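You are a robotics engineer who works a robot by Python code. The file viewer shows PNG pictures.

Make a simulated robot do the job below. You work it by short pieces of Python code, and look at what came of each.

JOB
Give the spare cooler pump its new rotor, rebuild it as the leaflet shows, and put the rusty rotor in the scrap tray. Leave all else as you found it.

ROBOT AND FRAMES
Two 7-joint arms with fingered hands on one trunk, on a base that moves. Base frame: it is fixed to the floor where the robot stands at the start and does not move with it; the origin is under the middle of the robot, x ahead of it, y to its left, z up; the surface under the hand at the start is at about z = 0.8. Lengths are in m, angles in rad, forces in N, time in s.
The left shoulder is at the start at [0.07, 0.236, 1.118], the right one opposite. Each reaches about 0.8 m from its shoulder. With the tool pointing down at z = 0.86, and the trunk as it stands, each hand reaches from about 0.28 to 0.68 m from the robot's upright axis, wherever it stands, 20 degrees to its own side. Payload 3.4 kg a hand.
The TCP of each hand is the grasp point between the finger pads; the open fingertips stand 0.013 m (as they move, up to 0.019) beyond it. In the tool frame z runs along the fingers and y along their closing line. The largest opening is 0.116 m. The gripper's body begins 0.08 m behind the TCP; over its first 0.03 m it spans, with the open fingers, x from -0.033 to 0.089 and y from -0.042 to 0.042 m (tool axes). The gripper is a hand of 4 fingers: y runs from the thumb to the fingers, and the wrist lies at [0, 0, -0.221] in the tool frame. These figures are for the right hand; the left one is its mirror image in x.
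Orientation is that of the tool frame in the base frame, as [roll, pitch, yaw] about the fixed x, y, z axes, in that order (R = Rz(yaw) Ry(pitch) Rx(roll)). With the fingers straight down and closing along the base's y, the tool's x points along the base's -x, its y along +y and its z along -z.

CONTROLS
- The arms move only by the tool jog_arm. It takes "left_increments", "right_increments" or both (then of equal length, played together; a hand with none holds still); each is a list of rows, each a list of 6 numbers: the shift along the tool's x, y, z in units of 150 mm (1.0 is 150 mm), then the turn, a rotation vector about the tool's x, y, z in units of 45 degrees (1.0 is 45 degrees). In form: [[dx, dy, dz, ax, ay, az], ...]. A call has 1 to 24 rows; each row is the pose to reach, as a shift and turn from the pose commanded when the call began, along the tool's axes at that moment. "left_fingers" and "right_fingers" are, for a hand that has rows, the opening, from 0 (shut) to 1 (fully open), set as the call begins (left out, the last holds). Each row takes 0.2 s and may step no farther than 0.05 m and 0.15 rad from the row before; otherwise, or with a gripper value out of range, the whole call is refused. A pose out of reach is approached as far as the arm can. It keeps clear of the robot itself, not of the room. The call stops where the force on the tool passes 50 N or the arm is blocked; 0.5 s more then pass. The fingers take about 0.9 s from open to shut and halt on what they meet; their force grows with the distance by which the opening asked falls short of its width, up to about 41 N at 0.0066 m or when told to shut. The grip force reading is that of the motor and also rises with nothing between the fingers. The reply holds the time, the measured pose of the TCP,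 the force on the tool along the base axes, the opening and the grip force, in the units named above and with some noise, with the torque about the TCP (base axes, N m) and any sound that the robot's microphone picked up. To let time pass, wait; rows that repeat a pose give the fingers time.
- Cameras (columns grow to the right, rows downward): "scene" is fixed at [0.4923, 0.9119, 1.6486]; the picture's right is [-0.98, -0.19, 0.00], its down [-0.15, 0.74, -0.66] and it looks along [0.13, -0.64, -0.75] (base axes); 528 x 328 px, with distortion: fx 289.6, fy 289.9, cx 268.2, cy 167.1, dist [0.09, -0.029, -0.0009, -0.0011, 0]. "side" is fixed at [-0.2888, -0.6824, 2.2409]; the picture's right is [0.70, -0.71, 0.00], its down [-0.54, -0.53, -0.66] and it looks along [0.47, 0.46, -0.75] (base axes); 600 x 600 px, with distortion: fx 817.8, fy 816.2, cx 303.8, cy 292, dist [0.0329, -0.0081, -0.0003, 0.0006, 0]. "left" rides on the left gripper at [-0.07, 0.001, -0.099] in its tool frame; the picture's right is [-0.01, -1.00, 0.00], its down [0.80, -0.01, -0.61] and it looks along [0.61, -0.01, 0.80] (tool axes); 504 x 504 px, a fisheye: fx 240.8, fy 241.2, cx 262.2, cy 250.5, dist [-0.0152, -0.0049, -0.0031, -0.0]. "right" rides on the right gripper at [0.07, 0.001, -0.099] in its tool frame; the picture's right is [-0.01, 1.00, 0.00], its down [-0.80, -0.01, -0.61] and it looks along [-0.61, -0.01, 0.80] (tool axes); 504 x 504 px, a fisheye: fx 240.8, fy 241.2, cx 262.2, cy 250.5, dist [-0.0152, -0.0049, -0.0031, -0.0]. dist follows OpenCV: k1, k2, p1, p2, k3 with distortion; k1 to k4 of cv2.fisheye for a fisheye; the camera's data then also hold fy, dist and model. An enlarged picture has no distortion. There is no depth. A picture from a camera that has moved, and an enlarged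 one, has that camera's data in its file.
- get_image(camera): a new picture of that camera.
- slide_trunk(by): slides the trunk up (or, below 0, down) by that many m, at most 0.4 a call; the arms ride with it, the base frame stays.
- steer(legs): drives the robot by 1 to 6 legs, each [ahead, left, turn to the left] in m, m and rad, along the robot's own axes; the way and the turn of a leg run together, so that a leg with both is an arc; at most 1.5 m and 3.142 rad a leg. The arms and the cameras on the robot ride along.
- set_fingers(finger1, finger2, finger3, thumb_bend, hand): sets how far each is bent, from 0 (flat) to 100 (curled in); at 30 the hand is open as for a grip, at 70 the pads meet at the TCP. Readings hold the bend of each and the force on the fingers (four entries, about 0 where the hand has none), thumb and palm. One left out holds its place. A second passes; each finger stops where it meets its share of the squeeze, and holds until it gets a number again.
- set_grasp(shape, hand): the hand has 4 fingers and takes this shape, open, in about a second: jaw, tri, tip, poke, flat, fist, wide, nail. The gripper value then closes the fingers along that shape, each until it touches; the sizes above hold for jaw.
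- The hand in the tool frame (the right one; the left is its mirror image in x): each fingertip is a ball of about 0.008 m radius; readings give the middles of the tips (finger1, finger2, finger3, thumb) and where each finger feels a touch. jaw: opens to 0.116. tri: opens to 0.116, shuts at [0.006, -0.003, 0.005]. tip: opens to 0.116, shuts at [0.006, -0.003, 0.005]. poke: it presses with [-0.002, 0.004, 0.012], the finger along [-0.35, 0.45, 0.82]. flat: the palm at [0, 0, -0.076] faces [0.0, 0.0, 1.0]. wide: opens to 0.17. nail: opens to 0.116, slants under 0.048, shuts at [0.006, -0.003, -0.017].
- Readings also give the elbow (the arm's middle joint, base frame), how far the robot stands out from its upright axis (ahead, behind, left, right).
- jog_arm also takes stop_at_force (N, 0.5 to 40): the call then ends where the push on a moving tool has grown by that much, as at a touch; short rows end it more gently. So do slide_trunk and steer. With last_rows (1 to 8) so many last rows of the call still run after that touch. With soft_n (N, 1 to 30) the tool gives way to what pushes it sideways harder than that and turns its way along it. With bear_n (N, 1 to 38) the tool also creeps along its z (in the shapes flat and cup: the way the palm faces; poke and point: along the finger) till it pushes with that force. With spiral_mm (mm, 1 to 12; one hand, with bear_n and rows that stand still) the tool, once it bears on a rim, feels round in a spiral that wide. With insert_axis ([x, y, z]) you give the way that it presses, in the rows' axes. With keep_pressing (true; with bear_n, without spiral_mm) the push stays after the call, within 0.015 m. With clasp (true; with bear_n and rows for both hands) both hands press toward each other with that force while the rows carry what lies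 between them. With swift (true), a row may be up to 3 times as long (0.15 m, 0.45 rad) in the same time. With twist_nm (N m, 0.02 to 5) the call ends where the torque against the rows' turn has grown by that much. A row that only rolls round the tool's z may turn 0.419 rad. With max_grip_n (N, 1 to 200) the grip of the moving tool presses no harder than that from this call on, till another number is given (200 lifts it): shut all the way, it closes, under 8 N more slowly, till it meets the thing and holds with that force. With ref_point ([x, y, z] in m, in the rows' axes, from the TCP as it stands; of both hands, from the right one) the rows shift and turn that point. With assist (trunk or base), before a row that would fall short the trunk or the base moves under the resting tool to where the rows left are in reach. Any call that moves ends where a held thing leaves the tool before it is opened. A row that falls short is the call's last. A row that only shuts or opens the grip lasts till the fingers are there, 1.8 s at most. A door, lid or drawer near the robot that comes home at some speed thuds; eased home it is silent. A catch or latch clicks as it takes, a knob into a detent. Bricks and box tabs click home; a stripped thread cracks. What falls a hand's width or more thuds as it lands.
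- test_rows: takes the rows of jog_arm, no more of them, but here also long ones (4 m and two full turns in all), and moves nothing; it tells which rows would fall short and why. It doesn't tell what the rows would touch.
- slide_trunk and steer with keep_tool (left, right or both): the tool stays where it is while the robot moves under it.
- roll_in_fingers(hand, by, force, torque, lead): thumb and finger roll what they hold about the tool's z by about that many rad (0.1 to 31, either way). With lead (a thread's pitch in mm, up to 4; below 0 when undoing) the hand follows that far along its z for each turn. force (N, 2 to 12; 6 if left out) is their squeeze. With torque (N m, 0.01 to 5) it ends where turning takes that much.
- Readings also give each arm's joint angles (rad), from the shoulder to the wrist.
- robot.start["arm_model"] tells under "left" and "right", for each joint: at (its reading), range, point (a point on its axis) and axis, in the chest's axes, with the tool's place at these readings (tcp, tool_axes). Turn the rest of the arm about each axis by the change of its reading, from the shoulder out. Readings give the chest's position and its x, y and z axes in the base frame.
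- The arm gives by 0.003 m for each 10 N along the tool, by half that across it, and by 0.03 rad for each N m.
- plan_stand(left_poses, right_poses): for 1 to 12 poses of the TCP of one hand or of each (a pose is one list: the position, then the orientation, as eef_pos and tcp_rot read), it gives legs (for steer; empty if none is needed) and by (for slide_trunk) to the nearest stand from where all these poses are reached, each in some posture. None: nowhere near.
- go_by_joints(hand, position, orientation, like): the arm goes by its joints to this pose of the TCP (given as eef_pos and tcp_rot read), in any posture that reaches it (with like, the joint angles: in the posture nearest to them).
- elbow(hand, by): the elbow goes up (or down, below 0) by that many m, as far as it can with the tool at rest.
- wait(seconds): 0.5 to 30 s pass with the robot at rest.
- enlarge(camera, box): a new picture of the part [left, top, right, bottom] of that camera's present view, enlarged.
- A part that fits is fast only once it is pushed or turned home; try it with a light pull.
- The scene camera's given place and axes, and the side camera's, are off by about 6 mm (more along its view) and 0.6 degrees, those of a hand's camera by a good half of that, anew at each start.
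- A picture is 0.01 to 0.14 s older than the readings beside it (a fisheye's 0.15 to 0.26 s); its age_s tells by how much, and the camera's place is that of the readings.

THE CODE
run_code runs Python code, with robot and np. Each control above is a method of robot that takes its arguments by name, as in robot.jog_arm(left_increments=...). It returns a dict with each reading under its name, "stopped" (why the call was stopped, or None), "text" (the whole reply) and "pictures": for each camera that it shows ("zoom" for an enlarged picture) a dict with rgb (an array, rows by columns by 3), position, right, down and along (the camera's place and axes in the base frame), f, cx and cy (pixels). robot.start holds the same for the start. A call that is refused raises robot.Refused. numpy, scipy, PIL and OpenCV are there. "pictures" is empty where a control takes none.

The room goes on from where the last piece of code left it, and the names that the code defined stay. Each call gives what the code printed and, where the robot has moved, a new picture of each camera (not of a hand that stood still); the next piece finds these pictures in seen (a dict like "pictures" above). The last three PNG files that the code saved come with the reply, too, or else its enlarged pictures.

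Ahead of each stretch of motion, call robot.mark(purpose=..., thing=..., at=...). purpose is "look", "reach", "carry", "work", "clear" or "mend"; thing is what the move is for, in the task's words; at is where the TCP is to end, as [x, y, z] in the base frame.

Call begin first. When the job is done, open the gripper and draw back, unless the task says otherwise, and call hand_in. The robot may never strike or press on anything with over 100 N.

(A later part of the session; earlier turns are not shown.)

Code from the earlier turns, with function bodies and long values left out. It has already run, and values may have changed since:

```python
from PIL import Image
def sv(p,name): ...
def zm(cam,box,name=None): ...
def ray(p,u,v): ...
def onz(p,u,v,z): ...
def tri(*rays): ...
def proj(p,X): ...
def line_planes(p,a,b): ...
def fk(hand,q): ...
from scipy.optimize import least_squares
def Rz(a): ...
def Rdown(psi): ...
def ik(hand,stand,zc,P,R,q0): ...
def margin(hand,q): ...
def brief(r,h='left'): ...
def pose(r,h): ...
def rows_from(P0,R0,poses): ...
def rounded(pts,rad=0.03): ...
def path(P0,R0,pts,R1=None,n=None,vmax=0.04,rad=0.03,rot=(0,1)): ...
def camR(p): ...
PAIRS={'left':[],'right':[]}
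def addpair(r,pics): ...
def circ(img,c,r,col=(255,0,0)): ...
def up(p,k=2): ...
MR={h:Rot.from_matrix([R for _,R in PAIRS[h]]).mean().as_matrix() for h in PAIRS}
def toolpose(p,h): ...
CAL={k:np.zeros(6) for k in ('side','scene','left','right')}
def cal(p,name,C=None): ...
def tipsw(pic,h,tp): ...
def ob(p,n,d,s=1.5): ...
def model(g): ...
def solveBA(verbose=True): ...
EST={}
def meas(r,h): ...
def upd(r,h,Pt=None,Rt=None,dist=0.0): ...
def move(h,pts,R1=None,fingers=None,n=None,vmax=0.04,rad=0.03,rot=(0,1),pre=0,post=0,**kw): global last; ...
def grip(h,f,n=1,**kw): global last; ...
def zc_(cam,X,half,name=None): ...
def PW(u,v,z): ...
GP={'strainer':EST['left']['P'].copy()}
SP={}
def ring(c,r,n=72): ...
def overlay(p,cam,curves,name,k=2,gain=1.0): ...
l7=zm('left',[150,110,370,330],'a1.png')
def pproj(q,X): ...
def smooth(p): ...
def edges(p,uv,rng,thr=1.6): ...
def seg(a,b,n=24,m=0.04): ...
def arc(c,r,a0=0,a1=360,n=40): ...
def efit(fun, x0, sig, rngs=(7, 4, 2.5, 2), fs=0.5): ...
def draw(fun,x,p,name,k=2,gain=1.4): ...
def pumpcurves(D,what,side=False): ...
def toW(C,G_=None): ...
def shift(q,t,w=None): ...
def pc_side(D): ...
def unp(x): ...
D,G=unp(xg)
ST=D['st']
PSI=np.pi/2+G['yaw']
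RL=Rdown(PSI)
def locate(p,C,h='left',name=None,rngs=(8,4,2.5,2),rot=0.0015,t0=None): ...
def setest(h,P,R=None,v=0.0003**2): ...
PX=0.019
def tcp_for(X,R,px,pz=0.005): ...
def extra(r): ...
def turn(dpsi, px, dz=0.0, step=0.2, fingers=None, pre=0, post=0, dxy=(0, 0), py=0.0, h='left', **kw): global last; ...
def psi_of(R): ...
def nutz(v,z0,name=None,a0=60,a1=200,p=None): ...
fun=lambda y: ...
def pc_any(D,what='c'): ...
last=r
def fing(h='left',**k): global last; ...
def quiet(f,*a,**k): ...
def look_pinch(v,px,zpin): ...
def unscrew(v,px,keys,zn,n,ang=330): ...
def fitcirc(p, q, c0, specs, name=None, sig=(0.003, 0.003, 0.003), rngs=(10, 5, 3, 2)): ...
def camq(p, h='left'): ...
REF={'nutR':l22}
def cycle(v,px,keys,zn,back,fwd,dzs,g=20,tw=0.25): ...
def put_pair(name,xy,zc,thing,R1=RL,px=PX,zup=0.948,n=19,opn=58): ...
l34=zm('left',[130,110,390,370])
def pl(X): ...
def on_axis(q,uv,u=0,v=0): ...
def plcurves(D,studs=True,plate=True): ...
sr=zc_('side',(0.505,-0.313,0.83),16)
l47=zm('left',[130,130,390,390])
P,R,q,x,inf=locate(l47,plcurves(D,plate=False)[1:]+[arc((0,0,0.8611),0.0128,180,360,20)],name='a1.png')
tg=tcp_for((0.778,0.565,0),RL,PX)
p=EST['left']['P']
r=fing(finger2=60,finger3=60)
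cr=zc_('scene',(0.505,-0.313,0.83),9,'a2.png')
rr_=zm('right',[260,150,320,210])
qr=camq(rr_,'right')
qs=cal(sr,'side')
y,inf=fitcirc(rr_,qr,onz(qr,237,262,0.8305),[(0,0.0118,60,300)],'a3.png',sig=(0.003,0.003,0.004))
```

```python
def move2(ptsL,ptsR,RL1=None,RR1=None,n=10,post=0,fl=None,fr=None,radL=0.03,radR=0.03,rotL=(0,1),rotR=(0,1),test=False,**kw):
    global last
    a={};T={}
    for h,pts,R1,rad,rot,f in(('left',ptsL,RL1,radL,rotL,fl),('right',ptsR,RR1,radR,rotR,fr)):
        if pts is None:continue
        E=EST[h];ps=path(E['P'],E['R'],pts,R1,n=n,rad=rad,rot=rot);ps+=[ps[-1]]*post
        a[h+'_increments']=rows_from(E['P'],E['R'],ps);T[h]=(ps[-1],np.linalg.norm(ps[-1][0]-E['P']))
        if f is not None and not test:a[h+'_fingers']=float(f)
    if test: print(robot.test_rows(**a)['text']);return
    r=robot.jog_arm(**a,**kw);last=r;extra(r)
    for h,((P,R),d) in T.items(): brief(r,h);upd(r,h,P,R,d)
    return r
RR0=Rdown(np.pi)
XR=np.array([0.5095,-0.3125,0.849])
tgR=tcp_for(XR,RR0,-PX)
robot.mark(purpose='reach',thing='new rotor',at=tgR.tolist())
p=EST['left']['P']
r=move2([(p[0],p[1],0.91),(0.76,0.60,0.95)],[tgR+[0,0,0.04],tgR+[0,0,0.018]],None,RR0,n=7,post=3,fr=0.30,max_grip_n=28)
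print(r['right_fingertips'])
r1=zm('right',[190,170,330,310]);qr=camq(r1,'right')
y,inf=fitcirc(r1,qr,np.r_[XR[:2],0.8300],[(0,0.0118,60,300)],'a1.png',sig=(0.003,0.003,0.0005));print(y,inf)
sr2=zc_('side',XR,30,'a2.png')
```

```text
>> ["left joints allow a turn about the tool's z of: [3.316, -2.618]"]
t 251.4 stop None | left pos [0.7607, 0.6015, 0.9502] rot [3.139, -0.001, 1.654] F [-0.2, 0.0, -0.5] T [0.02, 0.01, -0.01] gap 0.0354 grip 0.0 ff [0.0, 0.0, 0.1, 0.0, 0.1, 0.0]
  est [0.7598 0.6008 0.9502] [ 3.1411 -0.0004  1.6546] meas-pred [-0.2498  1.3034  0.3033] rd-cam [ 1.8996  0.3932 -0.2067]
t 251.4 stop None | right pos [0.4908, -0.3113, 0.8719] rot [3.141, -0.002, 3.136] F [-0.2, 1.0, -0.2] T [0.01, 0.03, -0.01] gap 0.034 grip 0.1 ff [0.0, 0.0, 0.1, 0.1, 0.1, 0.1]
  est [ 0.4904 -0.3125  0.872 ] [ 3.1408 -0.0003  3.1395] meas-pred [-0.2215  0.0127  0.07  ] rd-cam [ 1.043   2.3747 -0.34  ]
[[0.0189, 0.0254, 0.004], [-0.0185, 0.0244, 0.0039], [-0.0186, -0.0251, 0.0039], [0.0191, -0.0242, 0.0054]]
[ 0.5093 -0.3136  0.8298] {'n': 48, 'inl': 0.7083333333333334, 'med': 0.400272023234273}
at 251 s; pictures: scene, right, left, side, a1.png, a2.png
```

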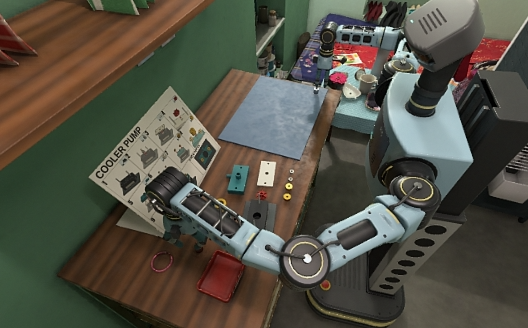

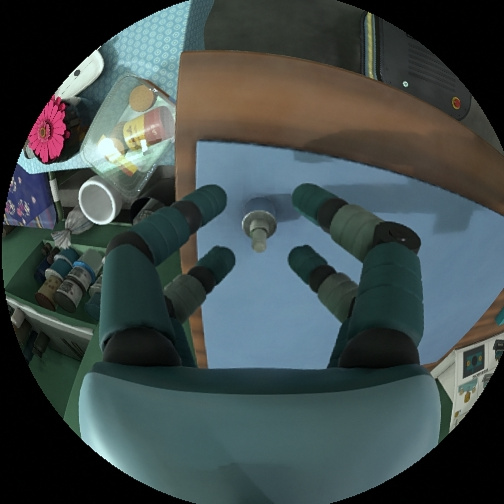

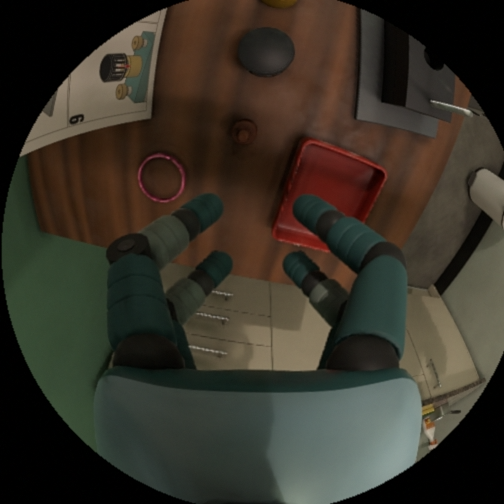

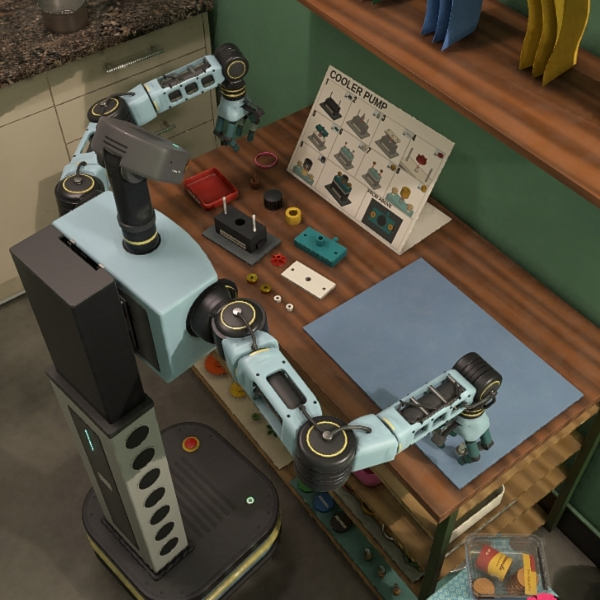

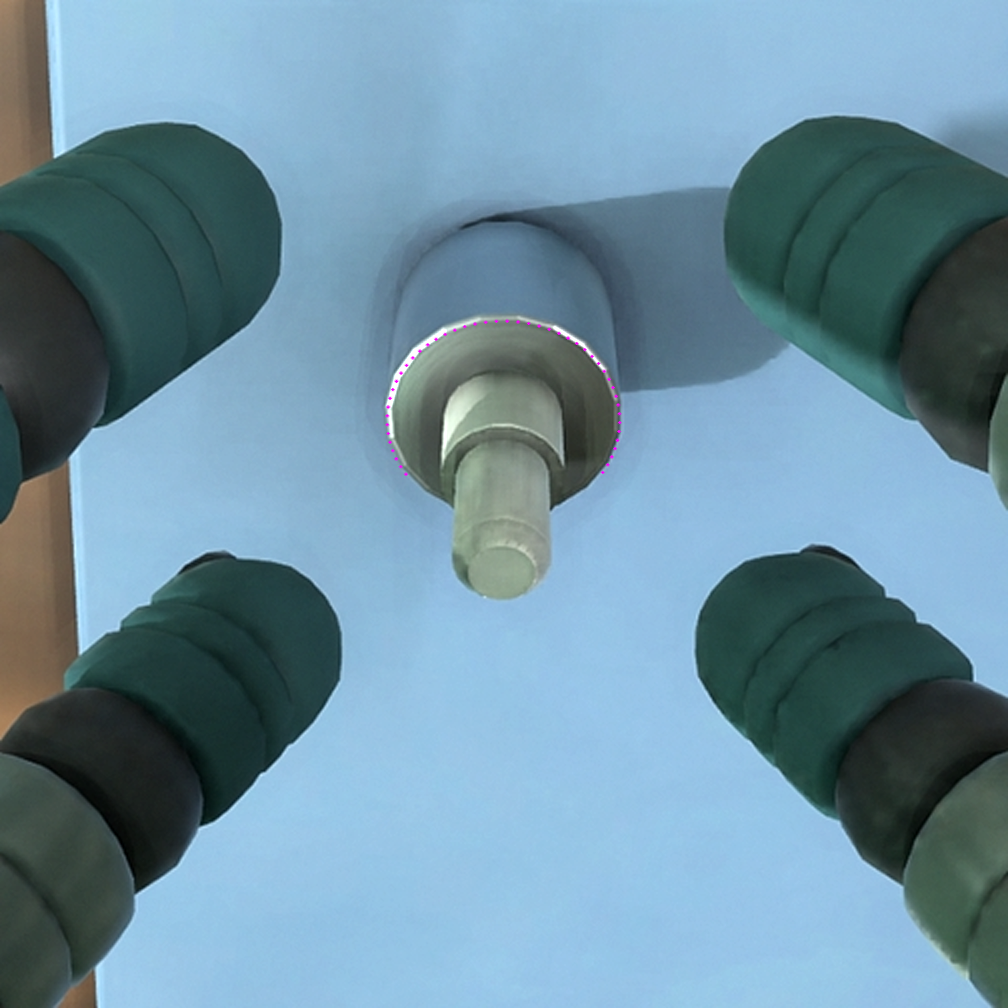

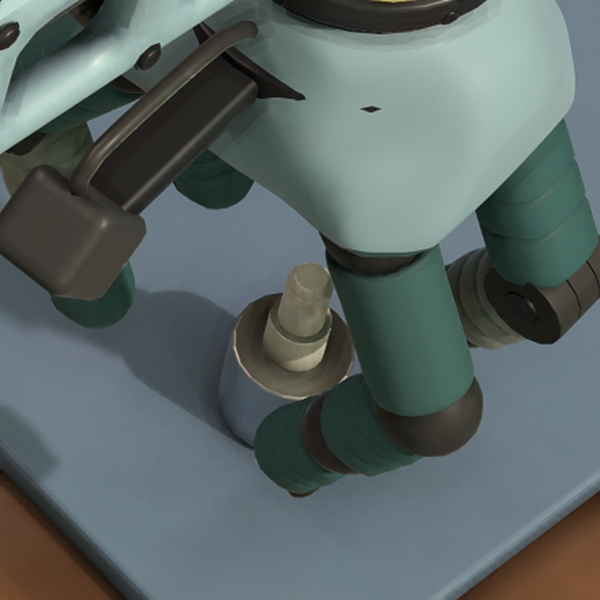

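```python
def tipsil(p,h,pts,C=None):
    q=cal(p,h,C);P,R=toolpose(p,h);out=[]
    for u,v in pts:
        o,d=ray(q,u,v);o=R.T@(o-P);d=R.T@d;out.append((o+d*(0.005-o[2])/d[2])[:2])
    return np.array(out)
h2=lambda L:[((u+0.5)/2-0.5,(v+0.5)/2-0.5) for u,v in L]
A=tipsil(l47,'left',h2([(399,281),(608,285),(416,460),(590,461)]))
A2=tipsil(REF['rusty'],'left',[(128,92),(366,98)])
rp=h2([(281,123),(724,116),(342,558),(696,553)])
B=tipsil(r1,'right',rp);print(A,A2,B)
tgt_=np.array([[-A[1,0],A[1,1]],[-A[0,0],A[0,1]],[-A[3,0],A[3,1]],[-A[2,0],A[2,1]]])
def f(t):
    C={'right':CAL['right']+np.r_[t,0,0,0]};return np.r_[(tipsil(r1,'right',rp,C)-tgt_).ravel()/0.0003,t/0.002]
s=least_squares(f,np.zeros(3),x_scale=1e-3);print(s.x,s.fun.round(1))
```

```text
[[-0.0259  0.0164]
 [-0.0256 -0.017 ]
 [ 0.0101  0.0163]
 [ 0.01   -0.0168]] [[-0.0261  0.0165]
 [-0.0255 -0.0172]] [[ 0.0276 -0.0147]
 [ 0.0277  0.0144]
 [-0.008  -0.0135]
 [-0.008   0.0145]]
[-0.0004  0.0025 -0.0057] [ 3.7  3.3  2.7 -5.3 -3.4  6.7 -3.1 -4.7 -0.2  1.3 -2.9]
at 251 s; pictures: none, as the robot has not moved
```

```python
A3=tipsil(l7,'left',[(141,222),(360,224),(158,332),(343,335)]);print(A3,'gap 0.0584')
A4=tipsil(l34,'left',h2([(263,377),(740,385),(304,560),(702,563)]));print(A4,'gap 0.0788 tip')
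print({k:v for k,v in r1.items() if k!='rgb'});print({k:v for k,v in REF['rusty'].items() if k!='rgb'})
print(CAL)
print([ (h,np.mean([t for t,_ in PAIRS[h]],0),np.std([t for t,_ in PAIRS[h]],0),len(PAIRS[h])) for h in PAIRS])
r1b=zm('right',[130,130,390,390],'a1.png');l1b=zm('left',[130,130,390,390],'a2.png')
```

```text
[[-0.026   0.0281]
 [-0.026  -0.0287]
 [ 0.0099  0.0283]
 [ 0.0106 -0.029 ]] gap 0.0584
[[-0.0263  0.038 ]
 [-0.0257 -0.0383]
 [ 0.0105  0.0377]
 [ 0.0106 -0.0383]] gap 0.0788 tip
{'position': array([ 0.4197, -0.3125,  0.9714]), 'right': array([0.015 , 0.9999, 0.0032]), 'down': array([ 0.7939, -0.0139,  0.6078]), 'along': array([ 0.6078, -0.0066, -0.7941]), 'f': 806.5, 'cx': 260.2, 'cy': 291.7, 'age_s': 0.184}
{'position': array([0.7861, 0.4761, 0.9473]), 'right': array([-0.9956, -0.0935, -0.0018]), 'down': array([-0.0754,  0.7909,  0.6072]), 'along': array([-0.0553,  0.6048, -0.7946]), 'f': 806.5, 'cx': 260.2, 'cy': 291.7, 'age_s': 0.216}
{'side': array([ 0.002 , -0.0008,  0.0097,  0.0045, -0.0097, -0.0012]), 'scene': array([ 0.0028, -0.0037,  0.001 , -0.0073, -0.005 , -0.0068]), 'left': array([ 0.0025,  0.0002, -0.0051,  0.0003,  0.0051,  0.0011]), 'right': array([-0.0001,  0.0007,  0.0025, -0.0019,  0.0031,  0.004 ])}
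[('left', array([-0.0696,  0.0008, -0.0989]), array([0.0009, 0.001 , 0.0009]), 83), ('right', array([ 0.0707,  0.0007, -0.0998]), array([0.0008, 0.0015, 0.0003]), 5)]
at 251 s; pictures: a1.png, a2.png
```

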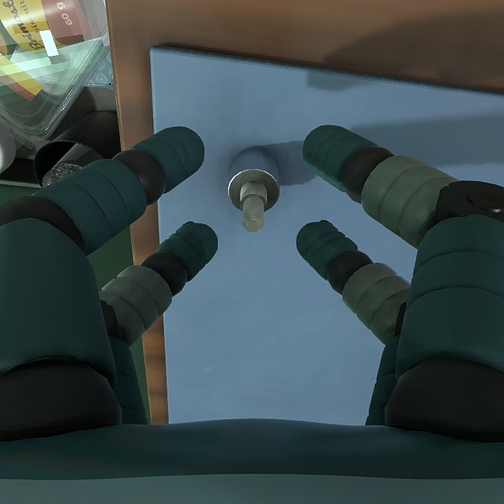

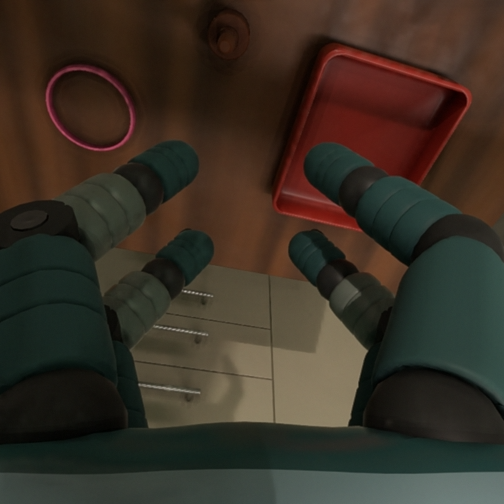

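```python
XR=np.array([y[0],y[1]+0.0002,0.8488])
tgR=tcp_for(XR,RR0,-PX)
r=move('right',[tgR],n=4,post=2)
r2=zm('right',[190,170,330,310]);qr=camq(r2,'right');E=EST['right']
y2,inf=fitcirc(r2,qr,np.r_[XR[:2],0.8300],[(0,0.0118,60,300)],'a1.png',sig=(0.003,0.003,0.0005));print(y2,E['R'].T@(y2-E['P']),inf)
```

```text
t 252.7 stop None | right pos [0.4896, -0.3138, 0.853] rot [3.141, -0.002, 3.136] F [0.7, 0.6, 0.4] T [0.0, 0.03, 0.04] gap 0.0341 grip 0.0 ff [0.1, 0.0, 0.0, 0.1, 0.0, 0.0]
  est [ 0.4901 -0.3136  0.8538] [ 3.1405 -0.0008  3.1383] meas-pred [-0.56   -0.3622 -0.0134] rd-cam [-0.3167 -0.029  -1.5731]
[ 0.5084 -0.3138  0.83  ] [-0.0184 -0.0002  0.0238] {'n': 48, 'inl': 1.0, 'med': 0.21664858934389092}
at 253 s; pictures: scene, right, side, a1.png
```

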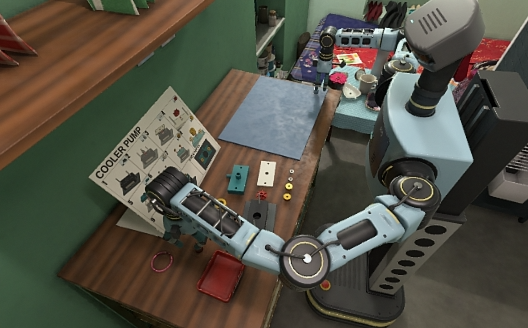

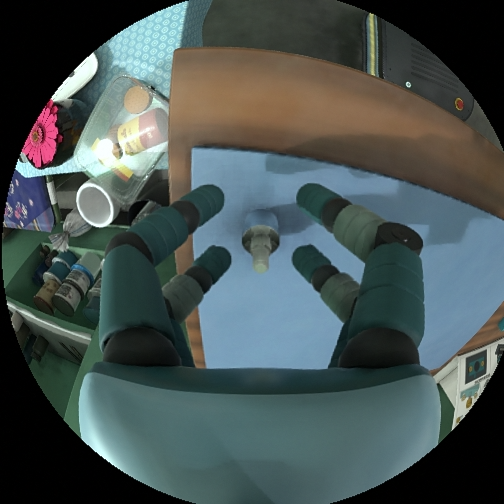

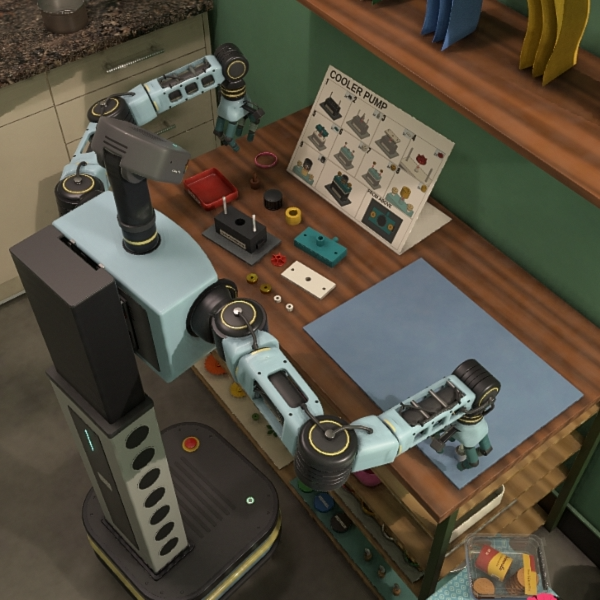

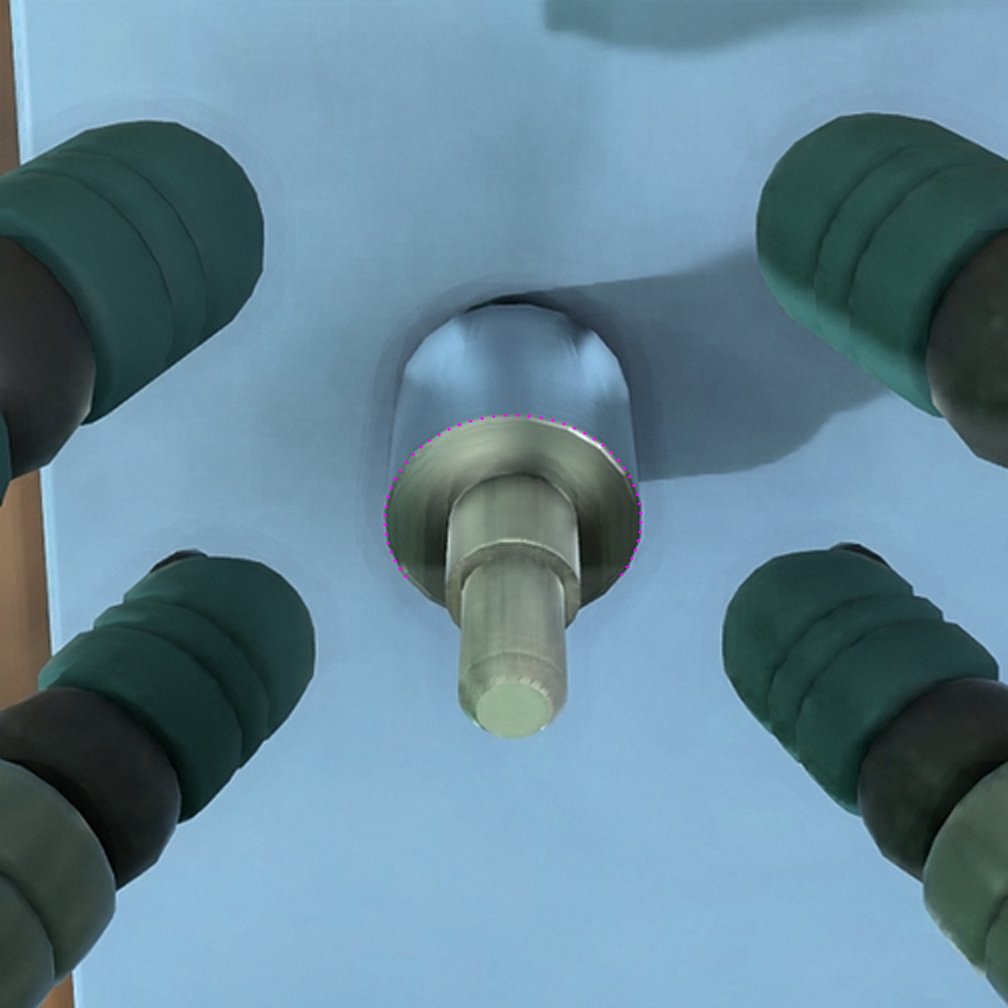

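```python
rp=h2([(264,121),(756,113),(315,556),(723,549)])
print(tipsil(r2,'right',rp));print(tgt_)
def f(t):
    C={'right':CAL['right']+np.r_[t,0,0,0]};return np.r_[(tipsil(r2,'right',rp,C)-tgt_).ravel()/0.0003,t/0.002]
s=least_squares(f,np.zeros(3),x_scale=1e-3);print(s.x,s.fun.round(1), 'in tool',MR['right']@s.x)
CAL['right'][:3]+=s.x
qr=camq(r2,'right')
y2,inf=fitcirc(r2,qr,y2+E['R']@(MR['right']@s.x),[(0,0.0118,60,300)],sig=(0.003,0.003,0.003));print(y2,E['R'].T@(y2-E['P']),inf)
y3,inf=fitcirc(r2,qr,np.r_[y2[:2],0.83],[(0,0.0118,60,300)],sig=(0.003,0.003,0.0002));print(y3,E['R'].T@(y3-E['P']),inf)
# same measure on the left hand's picture of the rusty rotor
ql=cal(REF['rusty'],'left');Pl,Rl=toolpose(REF['rusty'],'left')
yl,inf=fitcirc(REF['rusty'],ql,Pl+Rl@np.array([0.019,0,0.0235]),[(0,0.0118,60,300)],sig=(0.003,0.003,0.003));print(Rl.T@(yl-Pl),inf)
```

```text
[[ 0.0277 -0.0158]
 [ 0.0278  0.0165]
 [-0.0078 -0.0156]
 [-0.0076  0.0166]]
[[ 0.0256 -0.017 ]
 [ 0.0259  0.0164]
 [-0.01   -0.0168]
 [-0.0101  0.0163]]
[-0.0007  0.002  -0.0007] [ 1.   0.8  0.1 -1.  -0.9  0.6 -0.1 -0.4 -0.3  1.  -0.3] in tool [-0.0012 -0.0007 -0.0018]
[ 0.5096 -0.3145  0.8317] [-0.0196 -0.0008  0.0221] {'n': 48, 'inl': 1.0, 'med': 0.21229847129599871}
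[ 0.5106 -0.3145  0.8301] [-0.0205 -0.0009  0.0237] {'n': 48, 'inl': 0.75, 'med': 0.3428069037492013}
[0.0199 0.0001 0.024 ] {'n': 43, 'inl': 0.9069767441860465, 'med': 0.25718876877609775}
at 253 s; pictures: none, as the robot has not moved
```

```python
r=fing('right',finger2=74,finger3=74); upd(r,'right')
r3=zm('right',[190,170,330,310],'a1.png')
RRP=Rdown(PSI+np.pi)
hov=tcp_for(PW(0,0,0.917),RRP,-PX)
p=EST['right']['P']
ptsR=[(p[0],p[1],0.93),(0.57,0.05,0.985),(hov[0],hov[1],0.985),hov]
move2(None,ptsR,None,RRP,n=24,radR=0.05,rotR=(0.05,0.85),test=True)
ps=path(p,EST['right']['R'],ptsR,RRP,n=24,rad=0.05,rot=(0.05,0.85));print(np.array([q for q,_ in ps]),np.linalg.norm(np.diff([q for q,_ in ps],axis=0),axis=1).max())
```

```text
fing t 253.9 bend [58.0, 69.0, 69.0, 58.0] ff [0.0, 6.8, 6.9, 0.0, 0.0, 0.0] F [0.1, -1.1, 0.8] tips [[0.0189, 0.0254, 0.004], [-0.0184, 0.0103, 0.0044], [-0.0188, -0.0094, 0.0037], [0.0191, -0.0242, 0.0054]] touch [None, [-0.0189, 0.0039, 0.0044], [-0.0189, -0.0045, 0.004], None] None
  est [ 0.49   -0.3137  0.8539] [ 3.1404 -0.001   3.1375] meas-pred [-0.2736 -0.2248  0.3773] rd-cam [-0.2156  0.0027 -1.5432]
every row is in reach
right fingertips at the last pose, as now bent (base frame): [[0.597, 0.408, 0.917], [0.609, 0.448, 0.917], [0.629, 0.449, 0.917], [0.647, 0.413, 0.916]]
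[[ 0.49   -0.3137  0.8586]
 [ 0.49   -0.3137  0.8728]
 [ 0.4901 -0.3133  0.8964]
 [ 0.4933 -0.2987  0.9245]
 [ 0.5018 -0.2601  0.9381]
 [ 0.5114 -0.2163  0.9447]
 [ 0.521  -0.1726  0.9513]
 [ 0.5307 -0.1288  0.958 ]
 [ 0.5403 -0.085   0.9646]
 [ 0.5499 -0.0413  0.9712]
 [ 0.5595  0.0025  0.9778]
 [ 0.5684  0.0466  0.9829]
 [ 0.5757  0.0913  0.9849]
 [ 0.5821  0.1361  0.985 ]
 [ 0.5884  0.181   0.985 ]
 [ 0.5947  0.2259  0.985 ]
 [ 0.6009  0.2707  0.985 ]
 [ 0.6072  0.3156  0.985 ]
 [ 0.6135  0.3604  0.985 ]
 [ 0.6194  0.4022  0.9828]
 [ 0.6229  0.4273  0.9642]
 [ 0.6232  0.4293  0.9409]
 [ 0.6232  0.4293  0.9267]
 [ 0.6232  0.4293  0.922 ]] 0.04529920015281855
at 254 s; pictures: scene, side, a1.png
```

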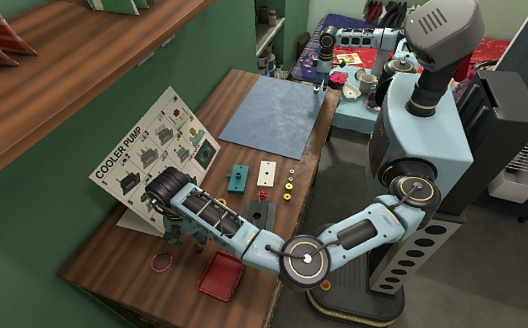

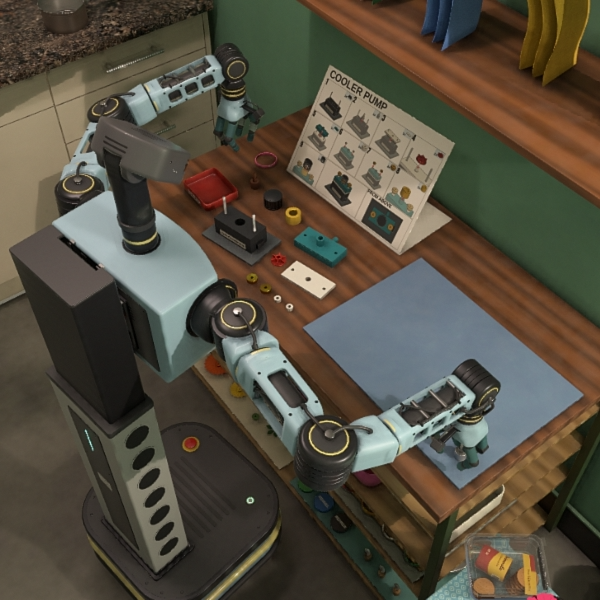

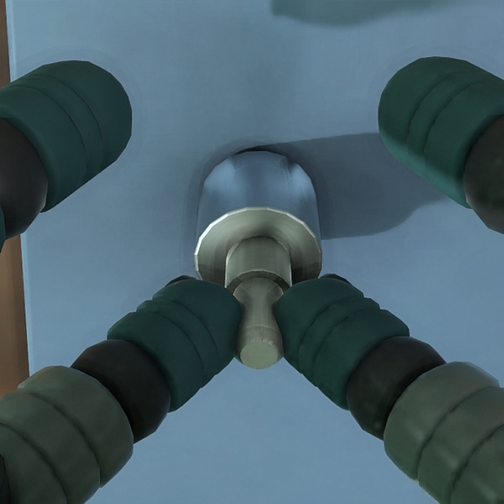

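```python
hov=tcp_for(PW(0,0,0.924),RRP,-PX)
robot.mark(purpose='carry',thing='new rotor',at=tcp_for(PW(0,0,0.878),RRP,-PX).tolist())
ptsR=[(p[0],p[1],0.93),(0.57,0.05,0.985),(hov[0],hov[1],0.988),hov]
r=move2(None,ptsR,None,RRP,n=24,radR=0.045,rotR=(0.05,0.85))
r=robot.wait(seconds=0.5);upd(r,'right')
print(r['right_joint angles'],r['right_elbow'],r['left_eef_pos'])
r4=zm('right',[130,110,390,370]);r5=zm('right',[190,170,330,310],'a2.png')
BODY=plcurves(D,plate=False)[1:]+[arc((0,0,0.8611),0.0128,200,340,16)]
P,R,q,x,inf=locate(r4,BODY,h='right',name='a1.png',rot=0.004);print(P-hov,x*1000,inf)
```

```text
t 259.3 stop None | right pos [0.6216, 0.4325, 0.9286] rot [-3.139, -0.006, -1.483] F [0.5, -0.4, -0.6] T [-0.04, -0.02, 0.02] gap 0.035 grip 6.3 ff [0.1, 6.3, 6.3, 0.0, 0.0, 0.1]
  est [0.6219 0.4324 0.9288] [-3.139  -0.0063 -1.4828] meas-pred [-1.2616  3.0875 -0.1892] rd-cam [-0.6434  0.1735 -0.4215]
  est [0.6217 0.4324 0.9286] [-3.1388 -0.0066 -1.4825] meas-pred [-0.4466 -0.0746 -0.4325] rd-cam [-0.7503  0.1226 -0.3564]
[1.669, -0.337, -1.592, 0.967, 1.67, -1.581, -1.925] [0.5081, 0.1468, 1.1468] [0.7615, 0.6028, 0.9499]
[-0.0031  0.0028 -0.0006] [-2.0105  0.0259 -0.09   -1.5639 -0.5137 -2.2218] {'n': 199, 'inl': 0.8693467336683417, 'med': 0.36504711719148825}
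at 260 s; pictures: scene, right, side, a2.png, a1.png
```

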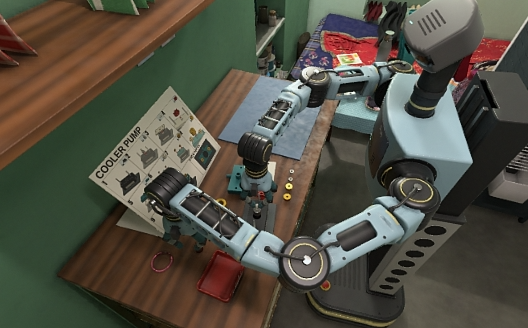

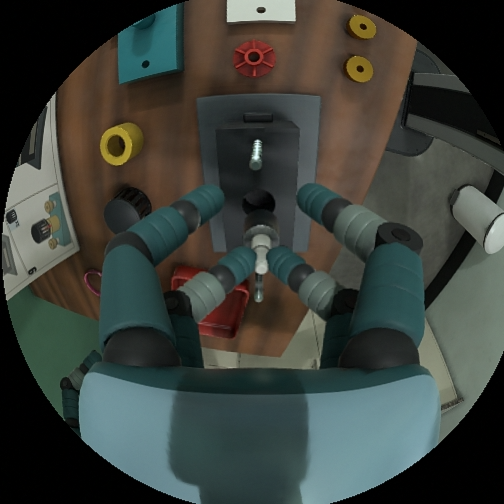

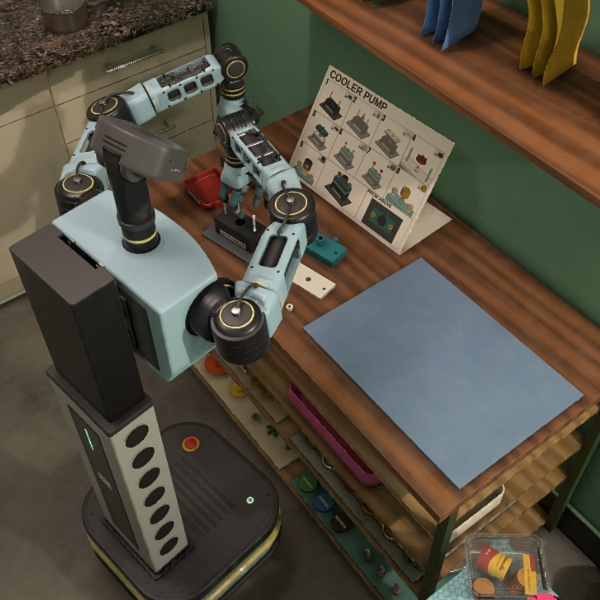

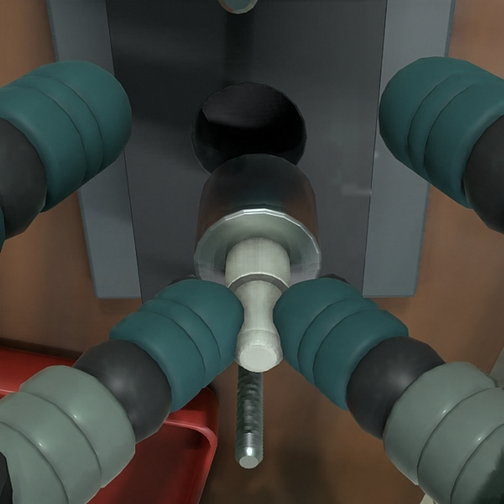

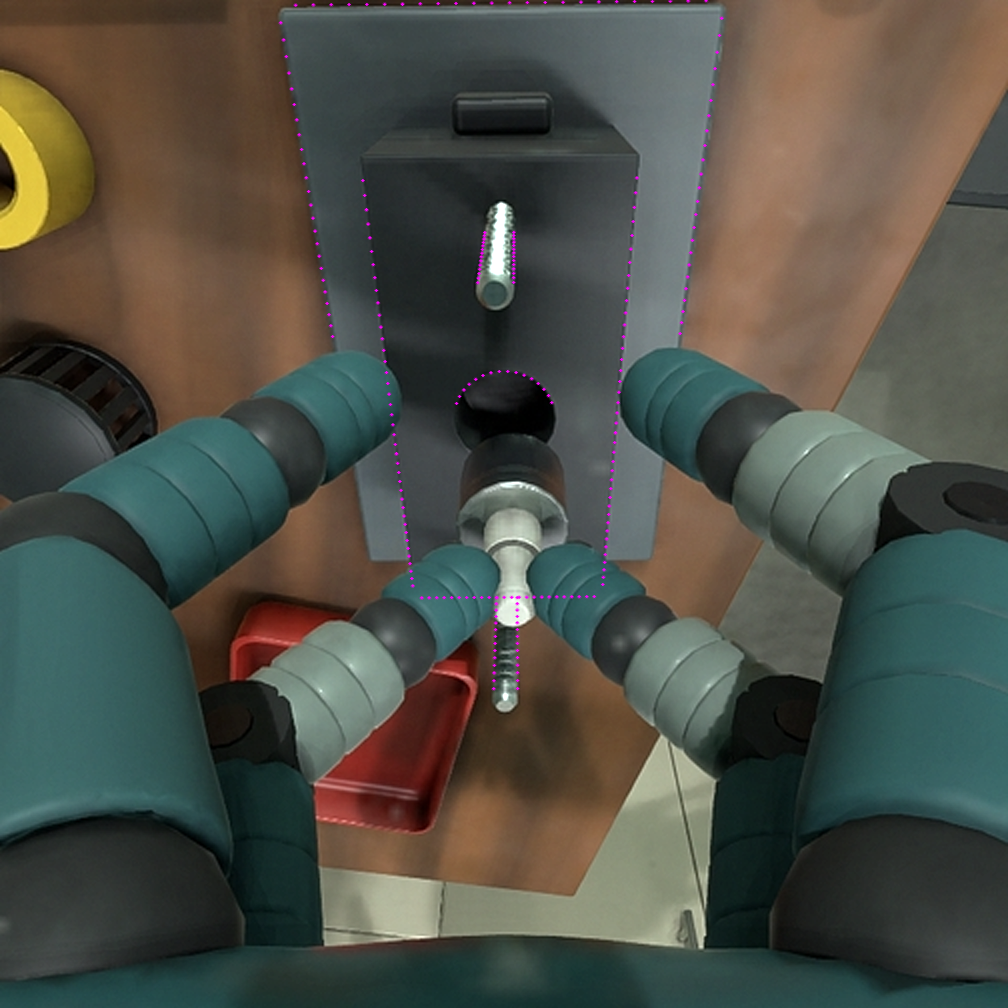

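```python
cw,cl=D['cw'],D['cl']
BODY=[seg((-cw,-cl,D['z0']),(cw,-cl,D['z0'])),seg((-cw,-cl,D['z0']),(-cw,-0.01,D['z0'])),seg((cw,-cl,D['z0']),(cw,-0.01,D['z0'])),
      seg((-D['pw'],-D['pl'],D['zp']),(-D['pw'],0,D['zp'])),seg((D['pw'],-D['pl'],D['zp']),(D['pw'],0,D['zp'])),arc((0,0,0.8611),0.0128,170,370,30)]+[seg((u,ST,0.895),(u,ST,0.911),10) for u in(-0.0029,0.0029)]+[arc((0,-ST,0.9143),0.002,0,360,20)]
P,R,q,x,inf=locate(r4,BODY,h='right',rot=0.003,t0=x[:3]);print(P-hov,x*1000,inf)
q5=shift(cal(r5,'right'),x[:3],x[3:])
yt,i1=fitcirc(r5,q5,P+R@np.array([-0.0196,0,0.0221]),[(0,0.0118,70,290)],sig=(0.003,0.003,0.0007));print('top',pl(yt),R.T@(yt-P),i1)
yb,i2=fitcirc(r5,q5,yt-[0,0,0.0255],[(0,0.0116,130,230)],'a1.png',sig=(0.002,0.002,0.0002),rngs=(6,3,2));print('bottom',pl(yb),i2)
sa=zc_('side',PW(0,0,0.88),18);ca=zc_('scene',PW(0,0,0.88),14)
cur=[ring(PW(0,0,0.8611),0.0128),ring(yt,0.0118),ring(np.r_[yb[:2],yt[2]-0.0255],0.0118)]
overlay(sa,'side',cur,'a2.png',gain=1.8);overlay(ca,'scene',cur,'a3.png',gain=1.8)
```

```text
[-0.003   0.002  -0.0002] [-1.5862 -1.0069  0.1603  0.5371  0.8412 -0.6812] {'n': 184, 'inl': 0.907608695652174, 'med': 0.338739263239022}
top [-0.0022  0.0033  0.906 ] [-0.0202 -0.0007  0.0227] {'n': 43, 'inl': 0.8372093023255814, 'med': 0.5174946959510487}
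bottom [-0.0018  0.0036  0.8805] {'n': 12, 'inl': 0.8333333333333334, 'med': 0.2325194649097529}
at 260 s; pictures: a1.png, a2.png, a3.png
```

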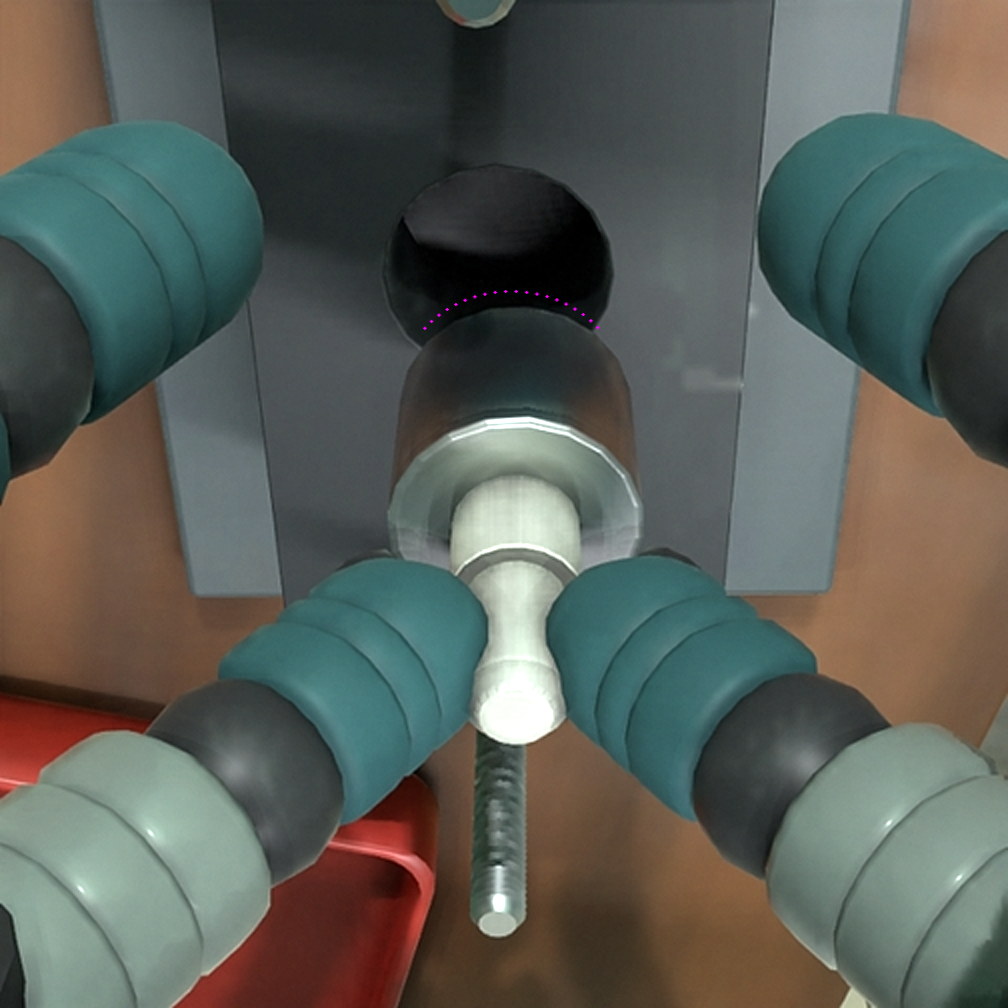

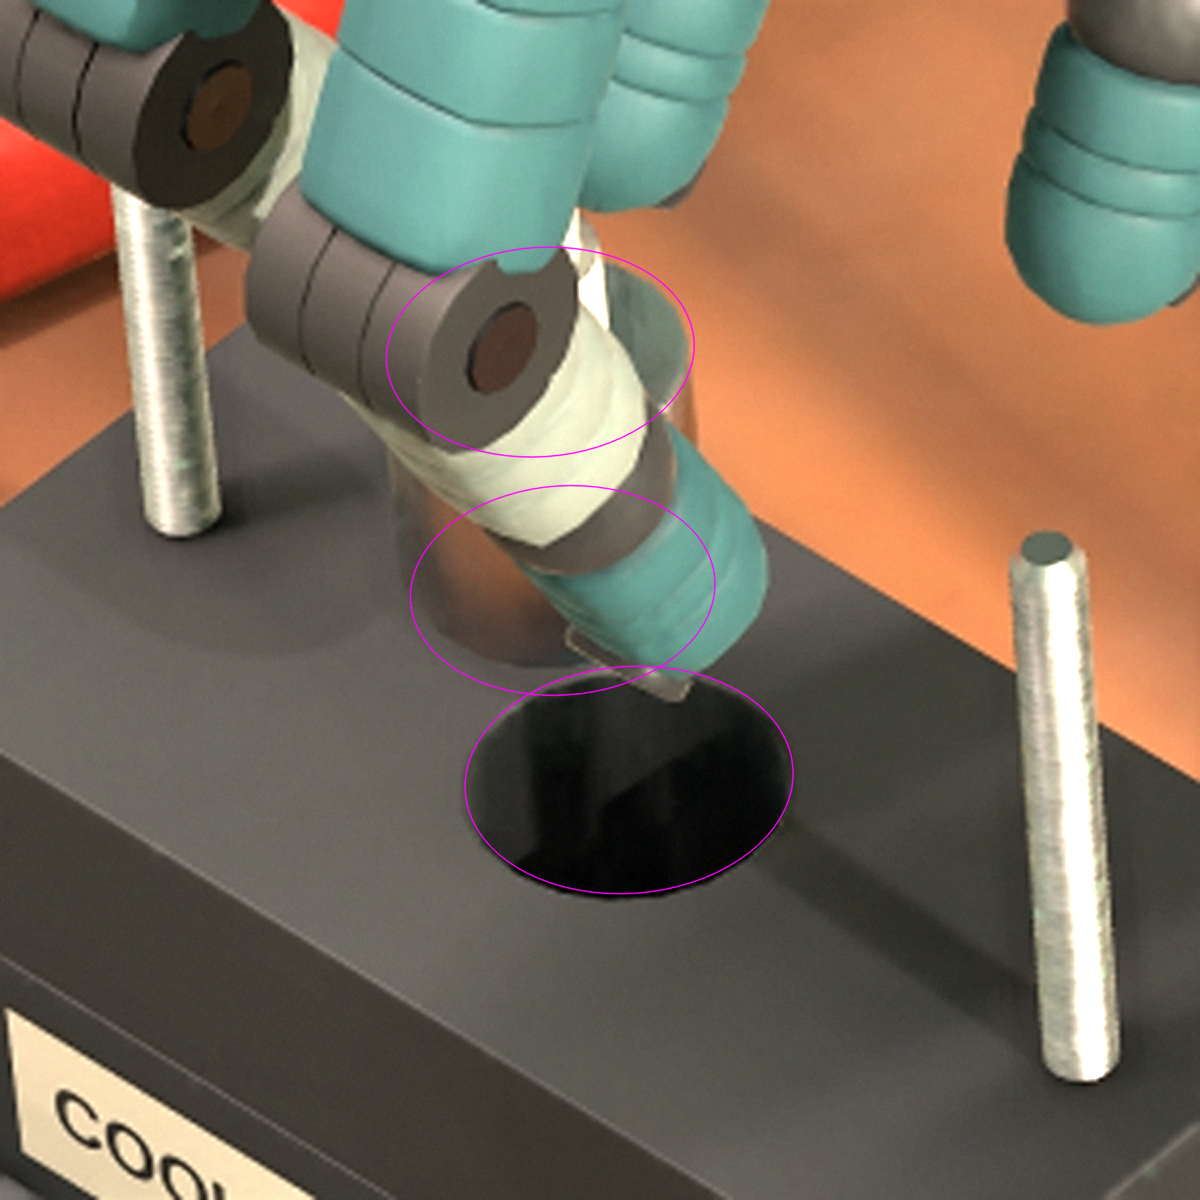

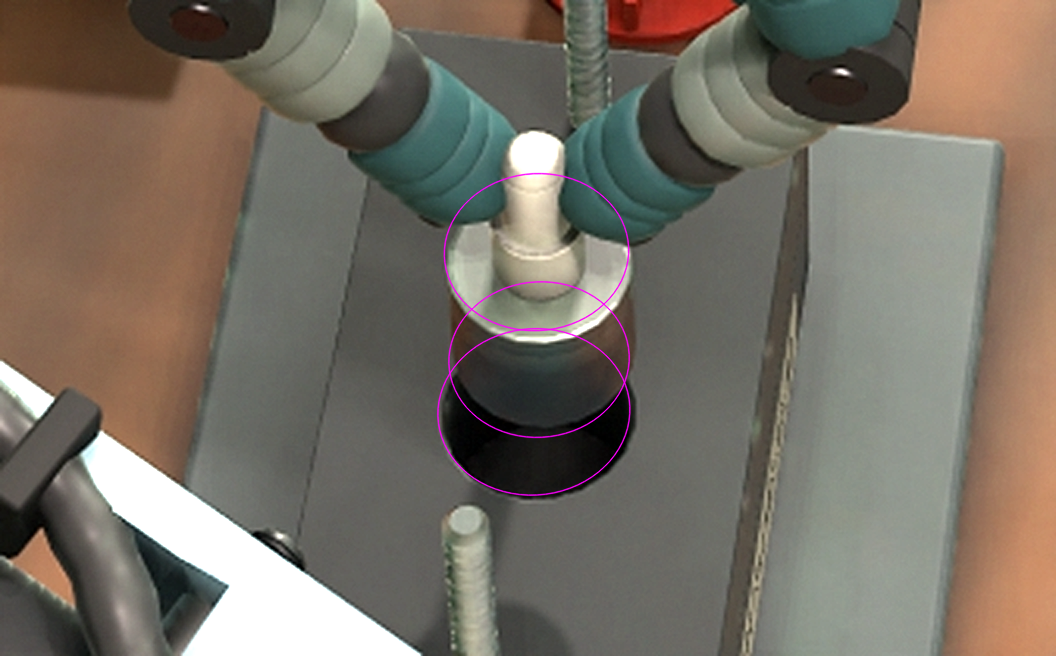

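```python
E=EST['right'];p=E['P'].copy()
d=Rz(G['yaw'])@np.array([0.0022,-0.0039,0])
r=move('right',[p+d+[0,0,-0.006],p+d+[0,0,-0.0175]],n=4,post=3,rad=0.005)
r4=zm('right',[130,110,390,370]);r5=zm('right',[190,170,330,310])
P,R,q,x,inf=locate(r4,BODY[:5]+BODY[6:],h='right',rot=0.003,t0=x[:3]);print(P,x*1000,inf)
q5=shift(cal(r5,'right'),x[:3],x[3:])
yt,i1=fitcirc(r5,q5,P+R@np.array([-0.0207,-0.0007,0.0235]),[(0,0.0118,70,290)],sig=(0.003,0.003,0.0002));print('top',pl(yt),R.T@(yt-P),i1)
sa=zc_('side',PW(0,0,0.875),16);ca=zc_('scene',PW(0,0,0.875),12)
cur=[ring(PW(0,0,0.8611),0.0128),ring(PW(0,0,yt[2]),0.0118),ring(PW(0,0,yt[2]-0.0225),0.0118)]
overlay(sa,'side',cur,'a2.png',gain=1.8);overlay(ca,'scene',cur,'a3.png',gain=1.8);Image.fromarray(r5['rgb']).save('a1.png')
```

```text
t 262.1 stop None | right pos [0.6226, 0.4264, 0.9119] rot [-3.139, -0.005, -1.484] F [-0.3, 0.3, -0.1] T [-0.02, -0.02, -0.01] gap 0.035 grip 6.4 ff [0.0, 6.4, 6.4, 0.0, 0.0, 0.1]
  est [0.6237 0.4277 0.9114] [-3.1387 -0.0064 -1.4826] meas-pred [-1.265  -2.1821  0.7292] rd-cam [-0.6781 -0.1776  0.1754]
[0.6224 0.4267 0.9116] [-0.8427  0.174  -0.1068 -0.4257  1.3725 -0.9085] {'n': 141, 'inl': 0.8723404255319149, 'med': 0.2735925624146677}
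top [-0.0005 -0.0009  0.8879] [-0.0208 -0.0006  0.0235] {'n': 40, 'inl': 0.975, 'med': 0.3179383981630056}
at 262 s; pictures: scene, right, side, a2.png, a3.png, a1.png
```

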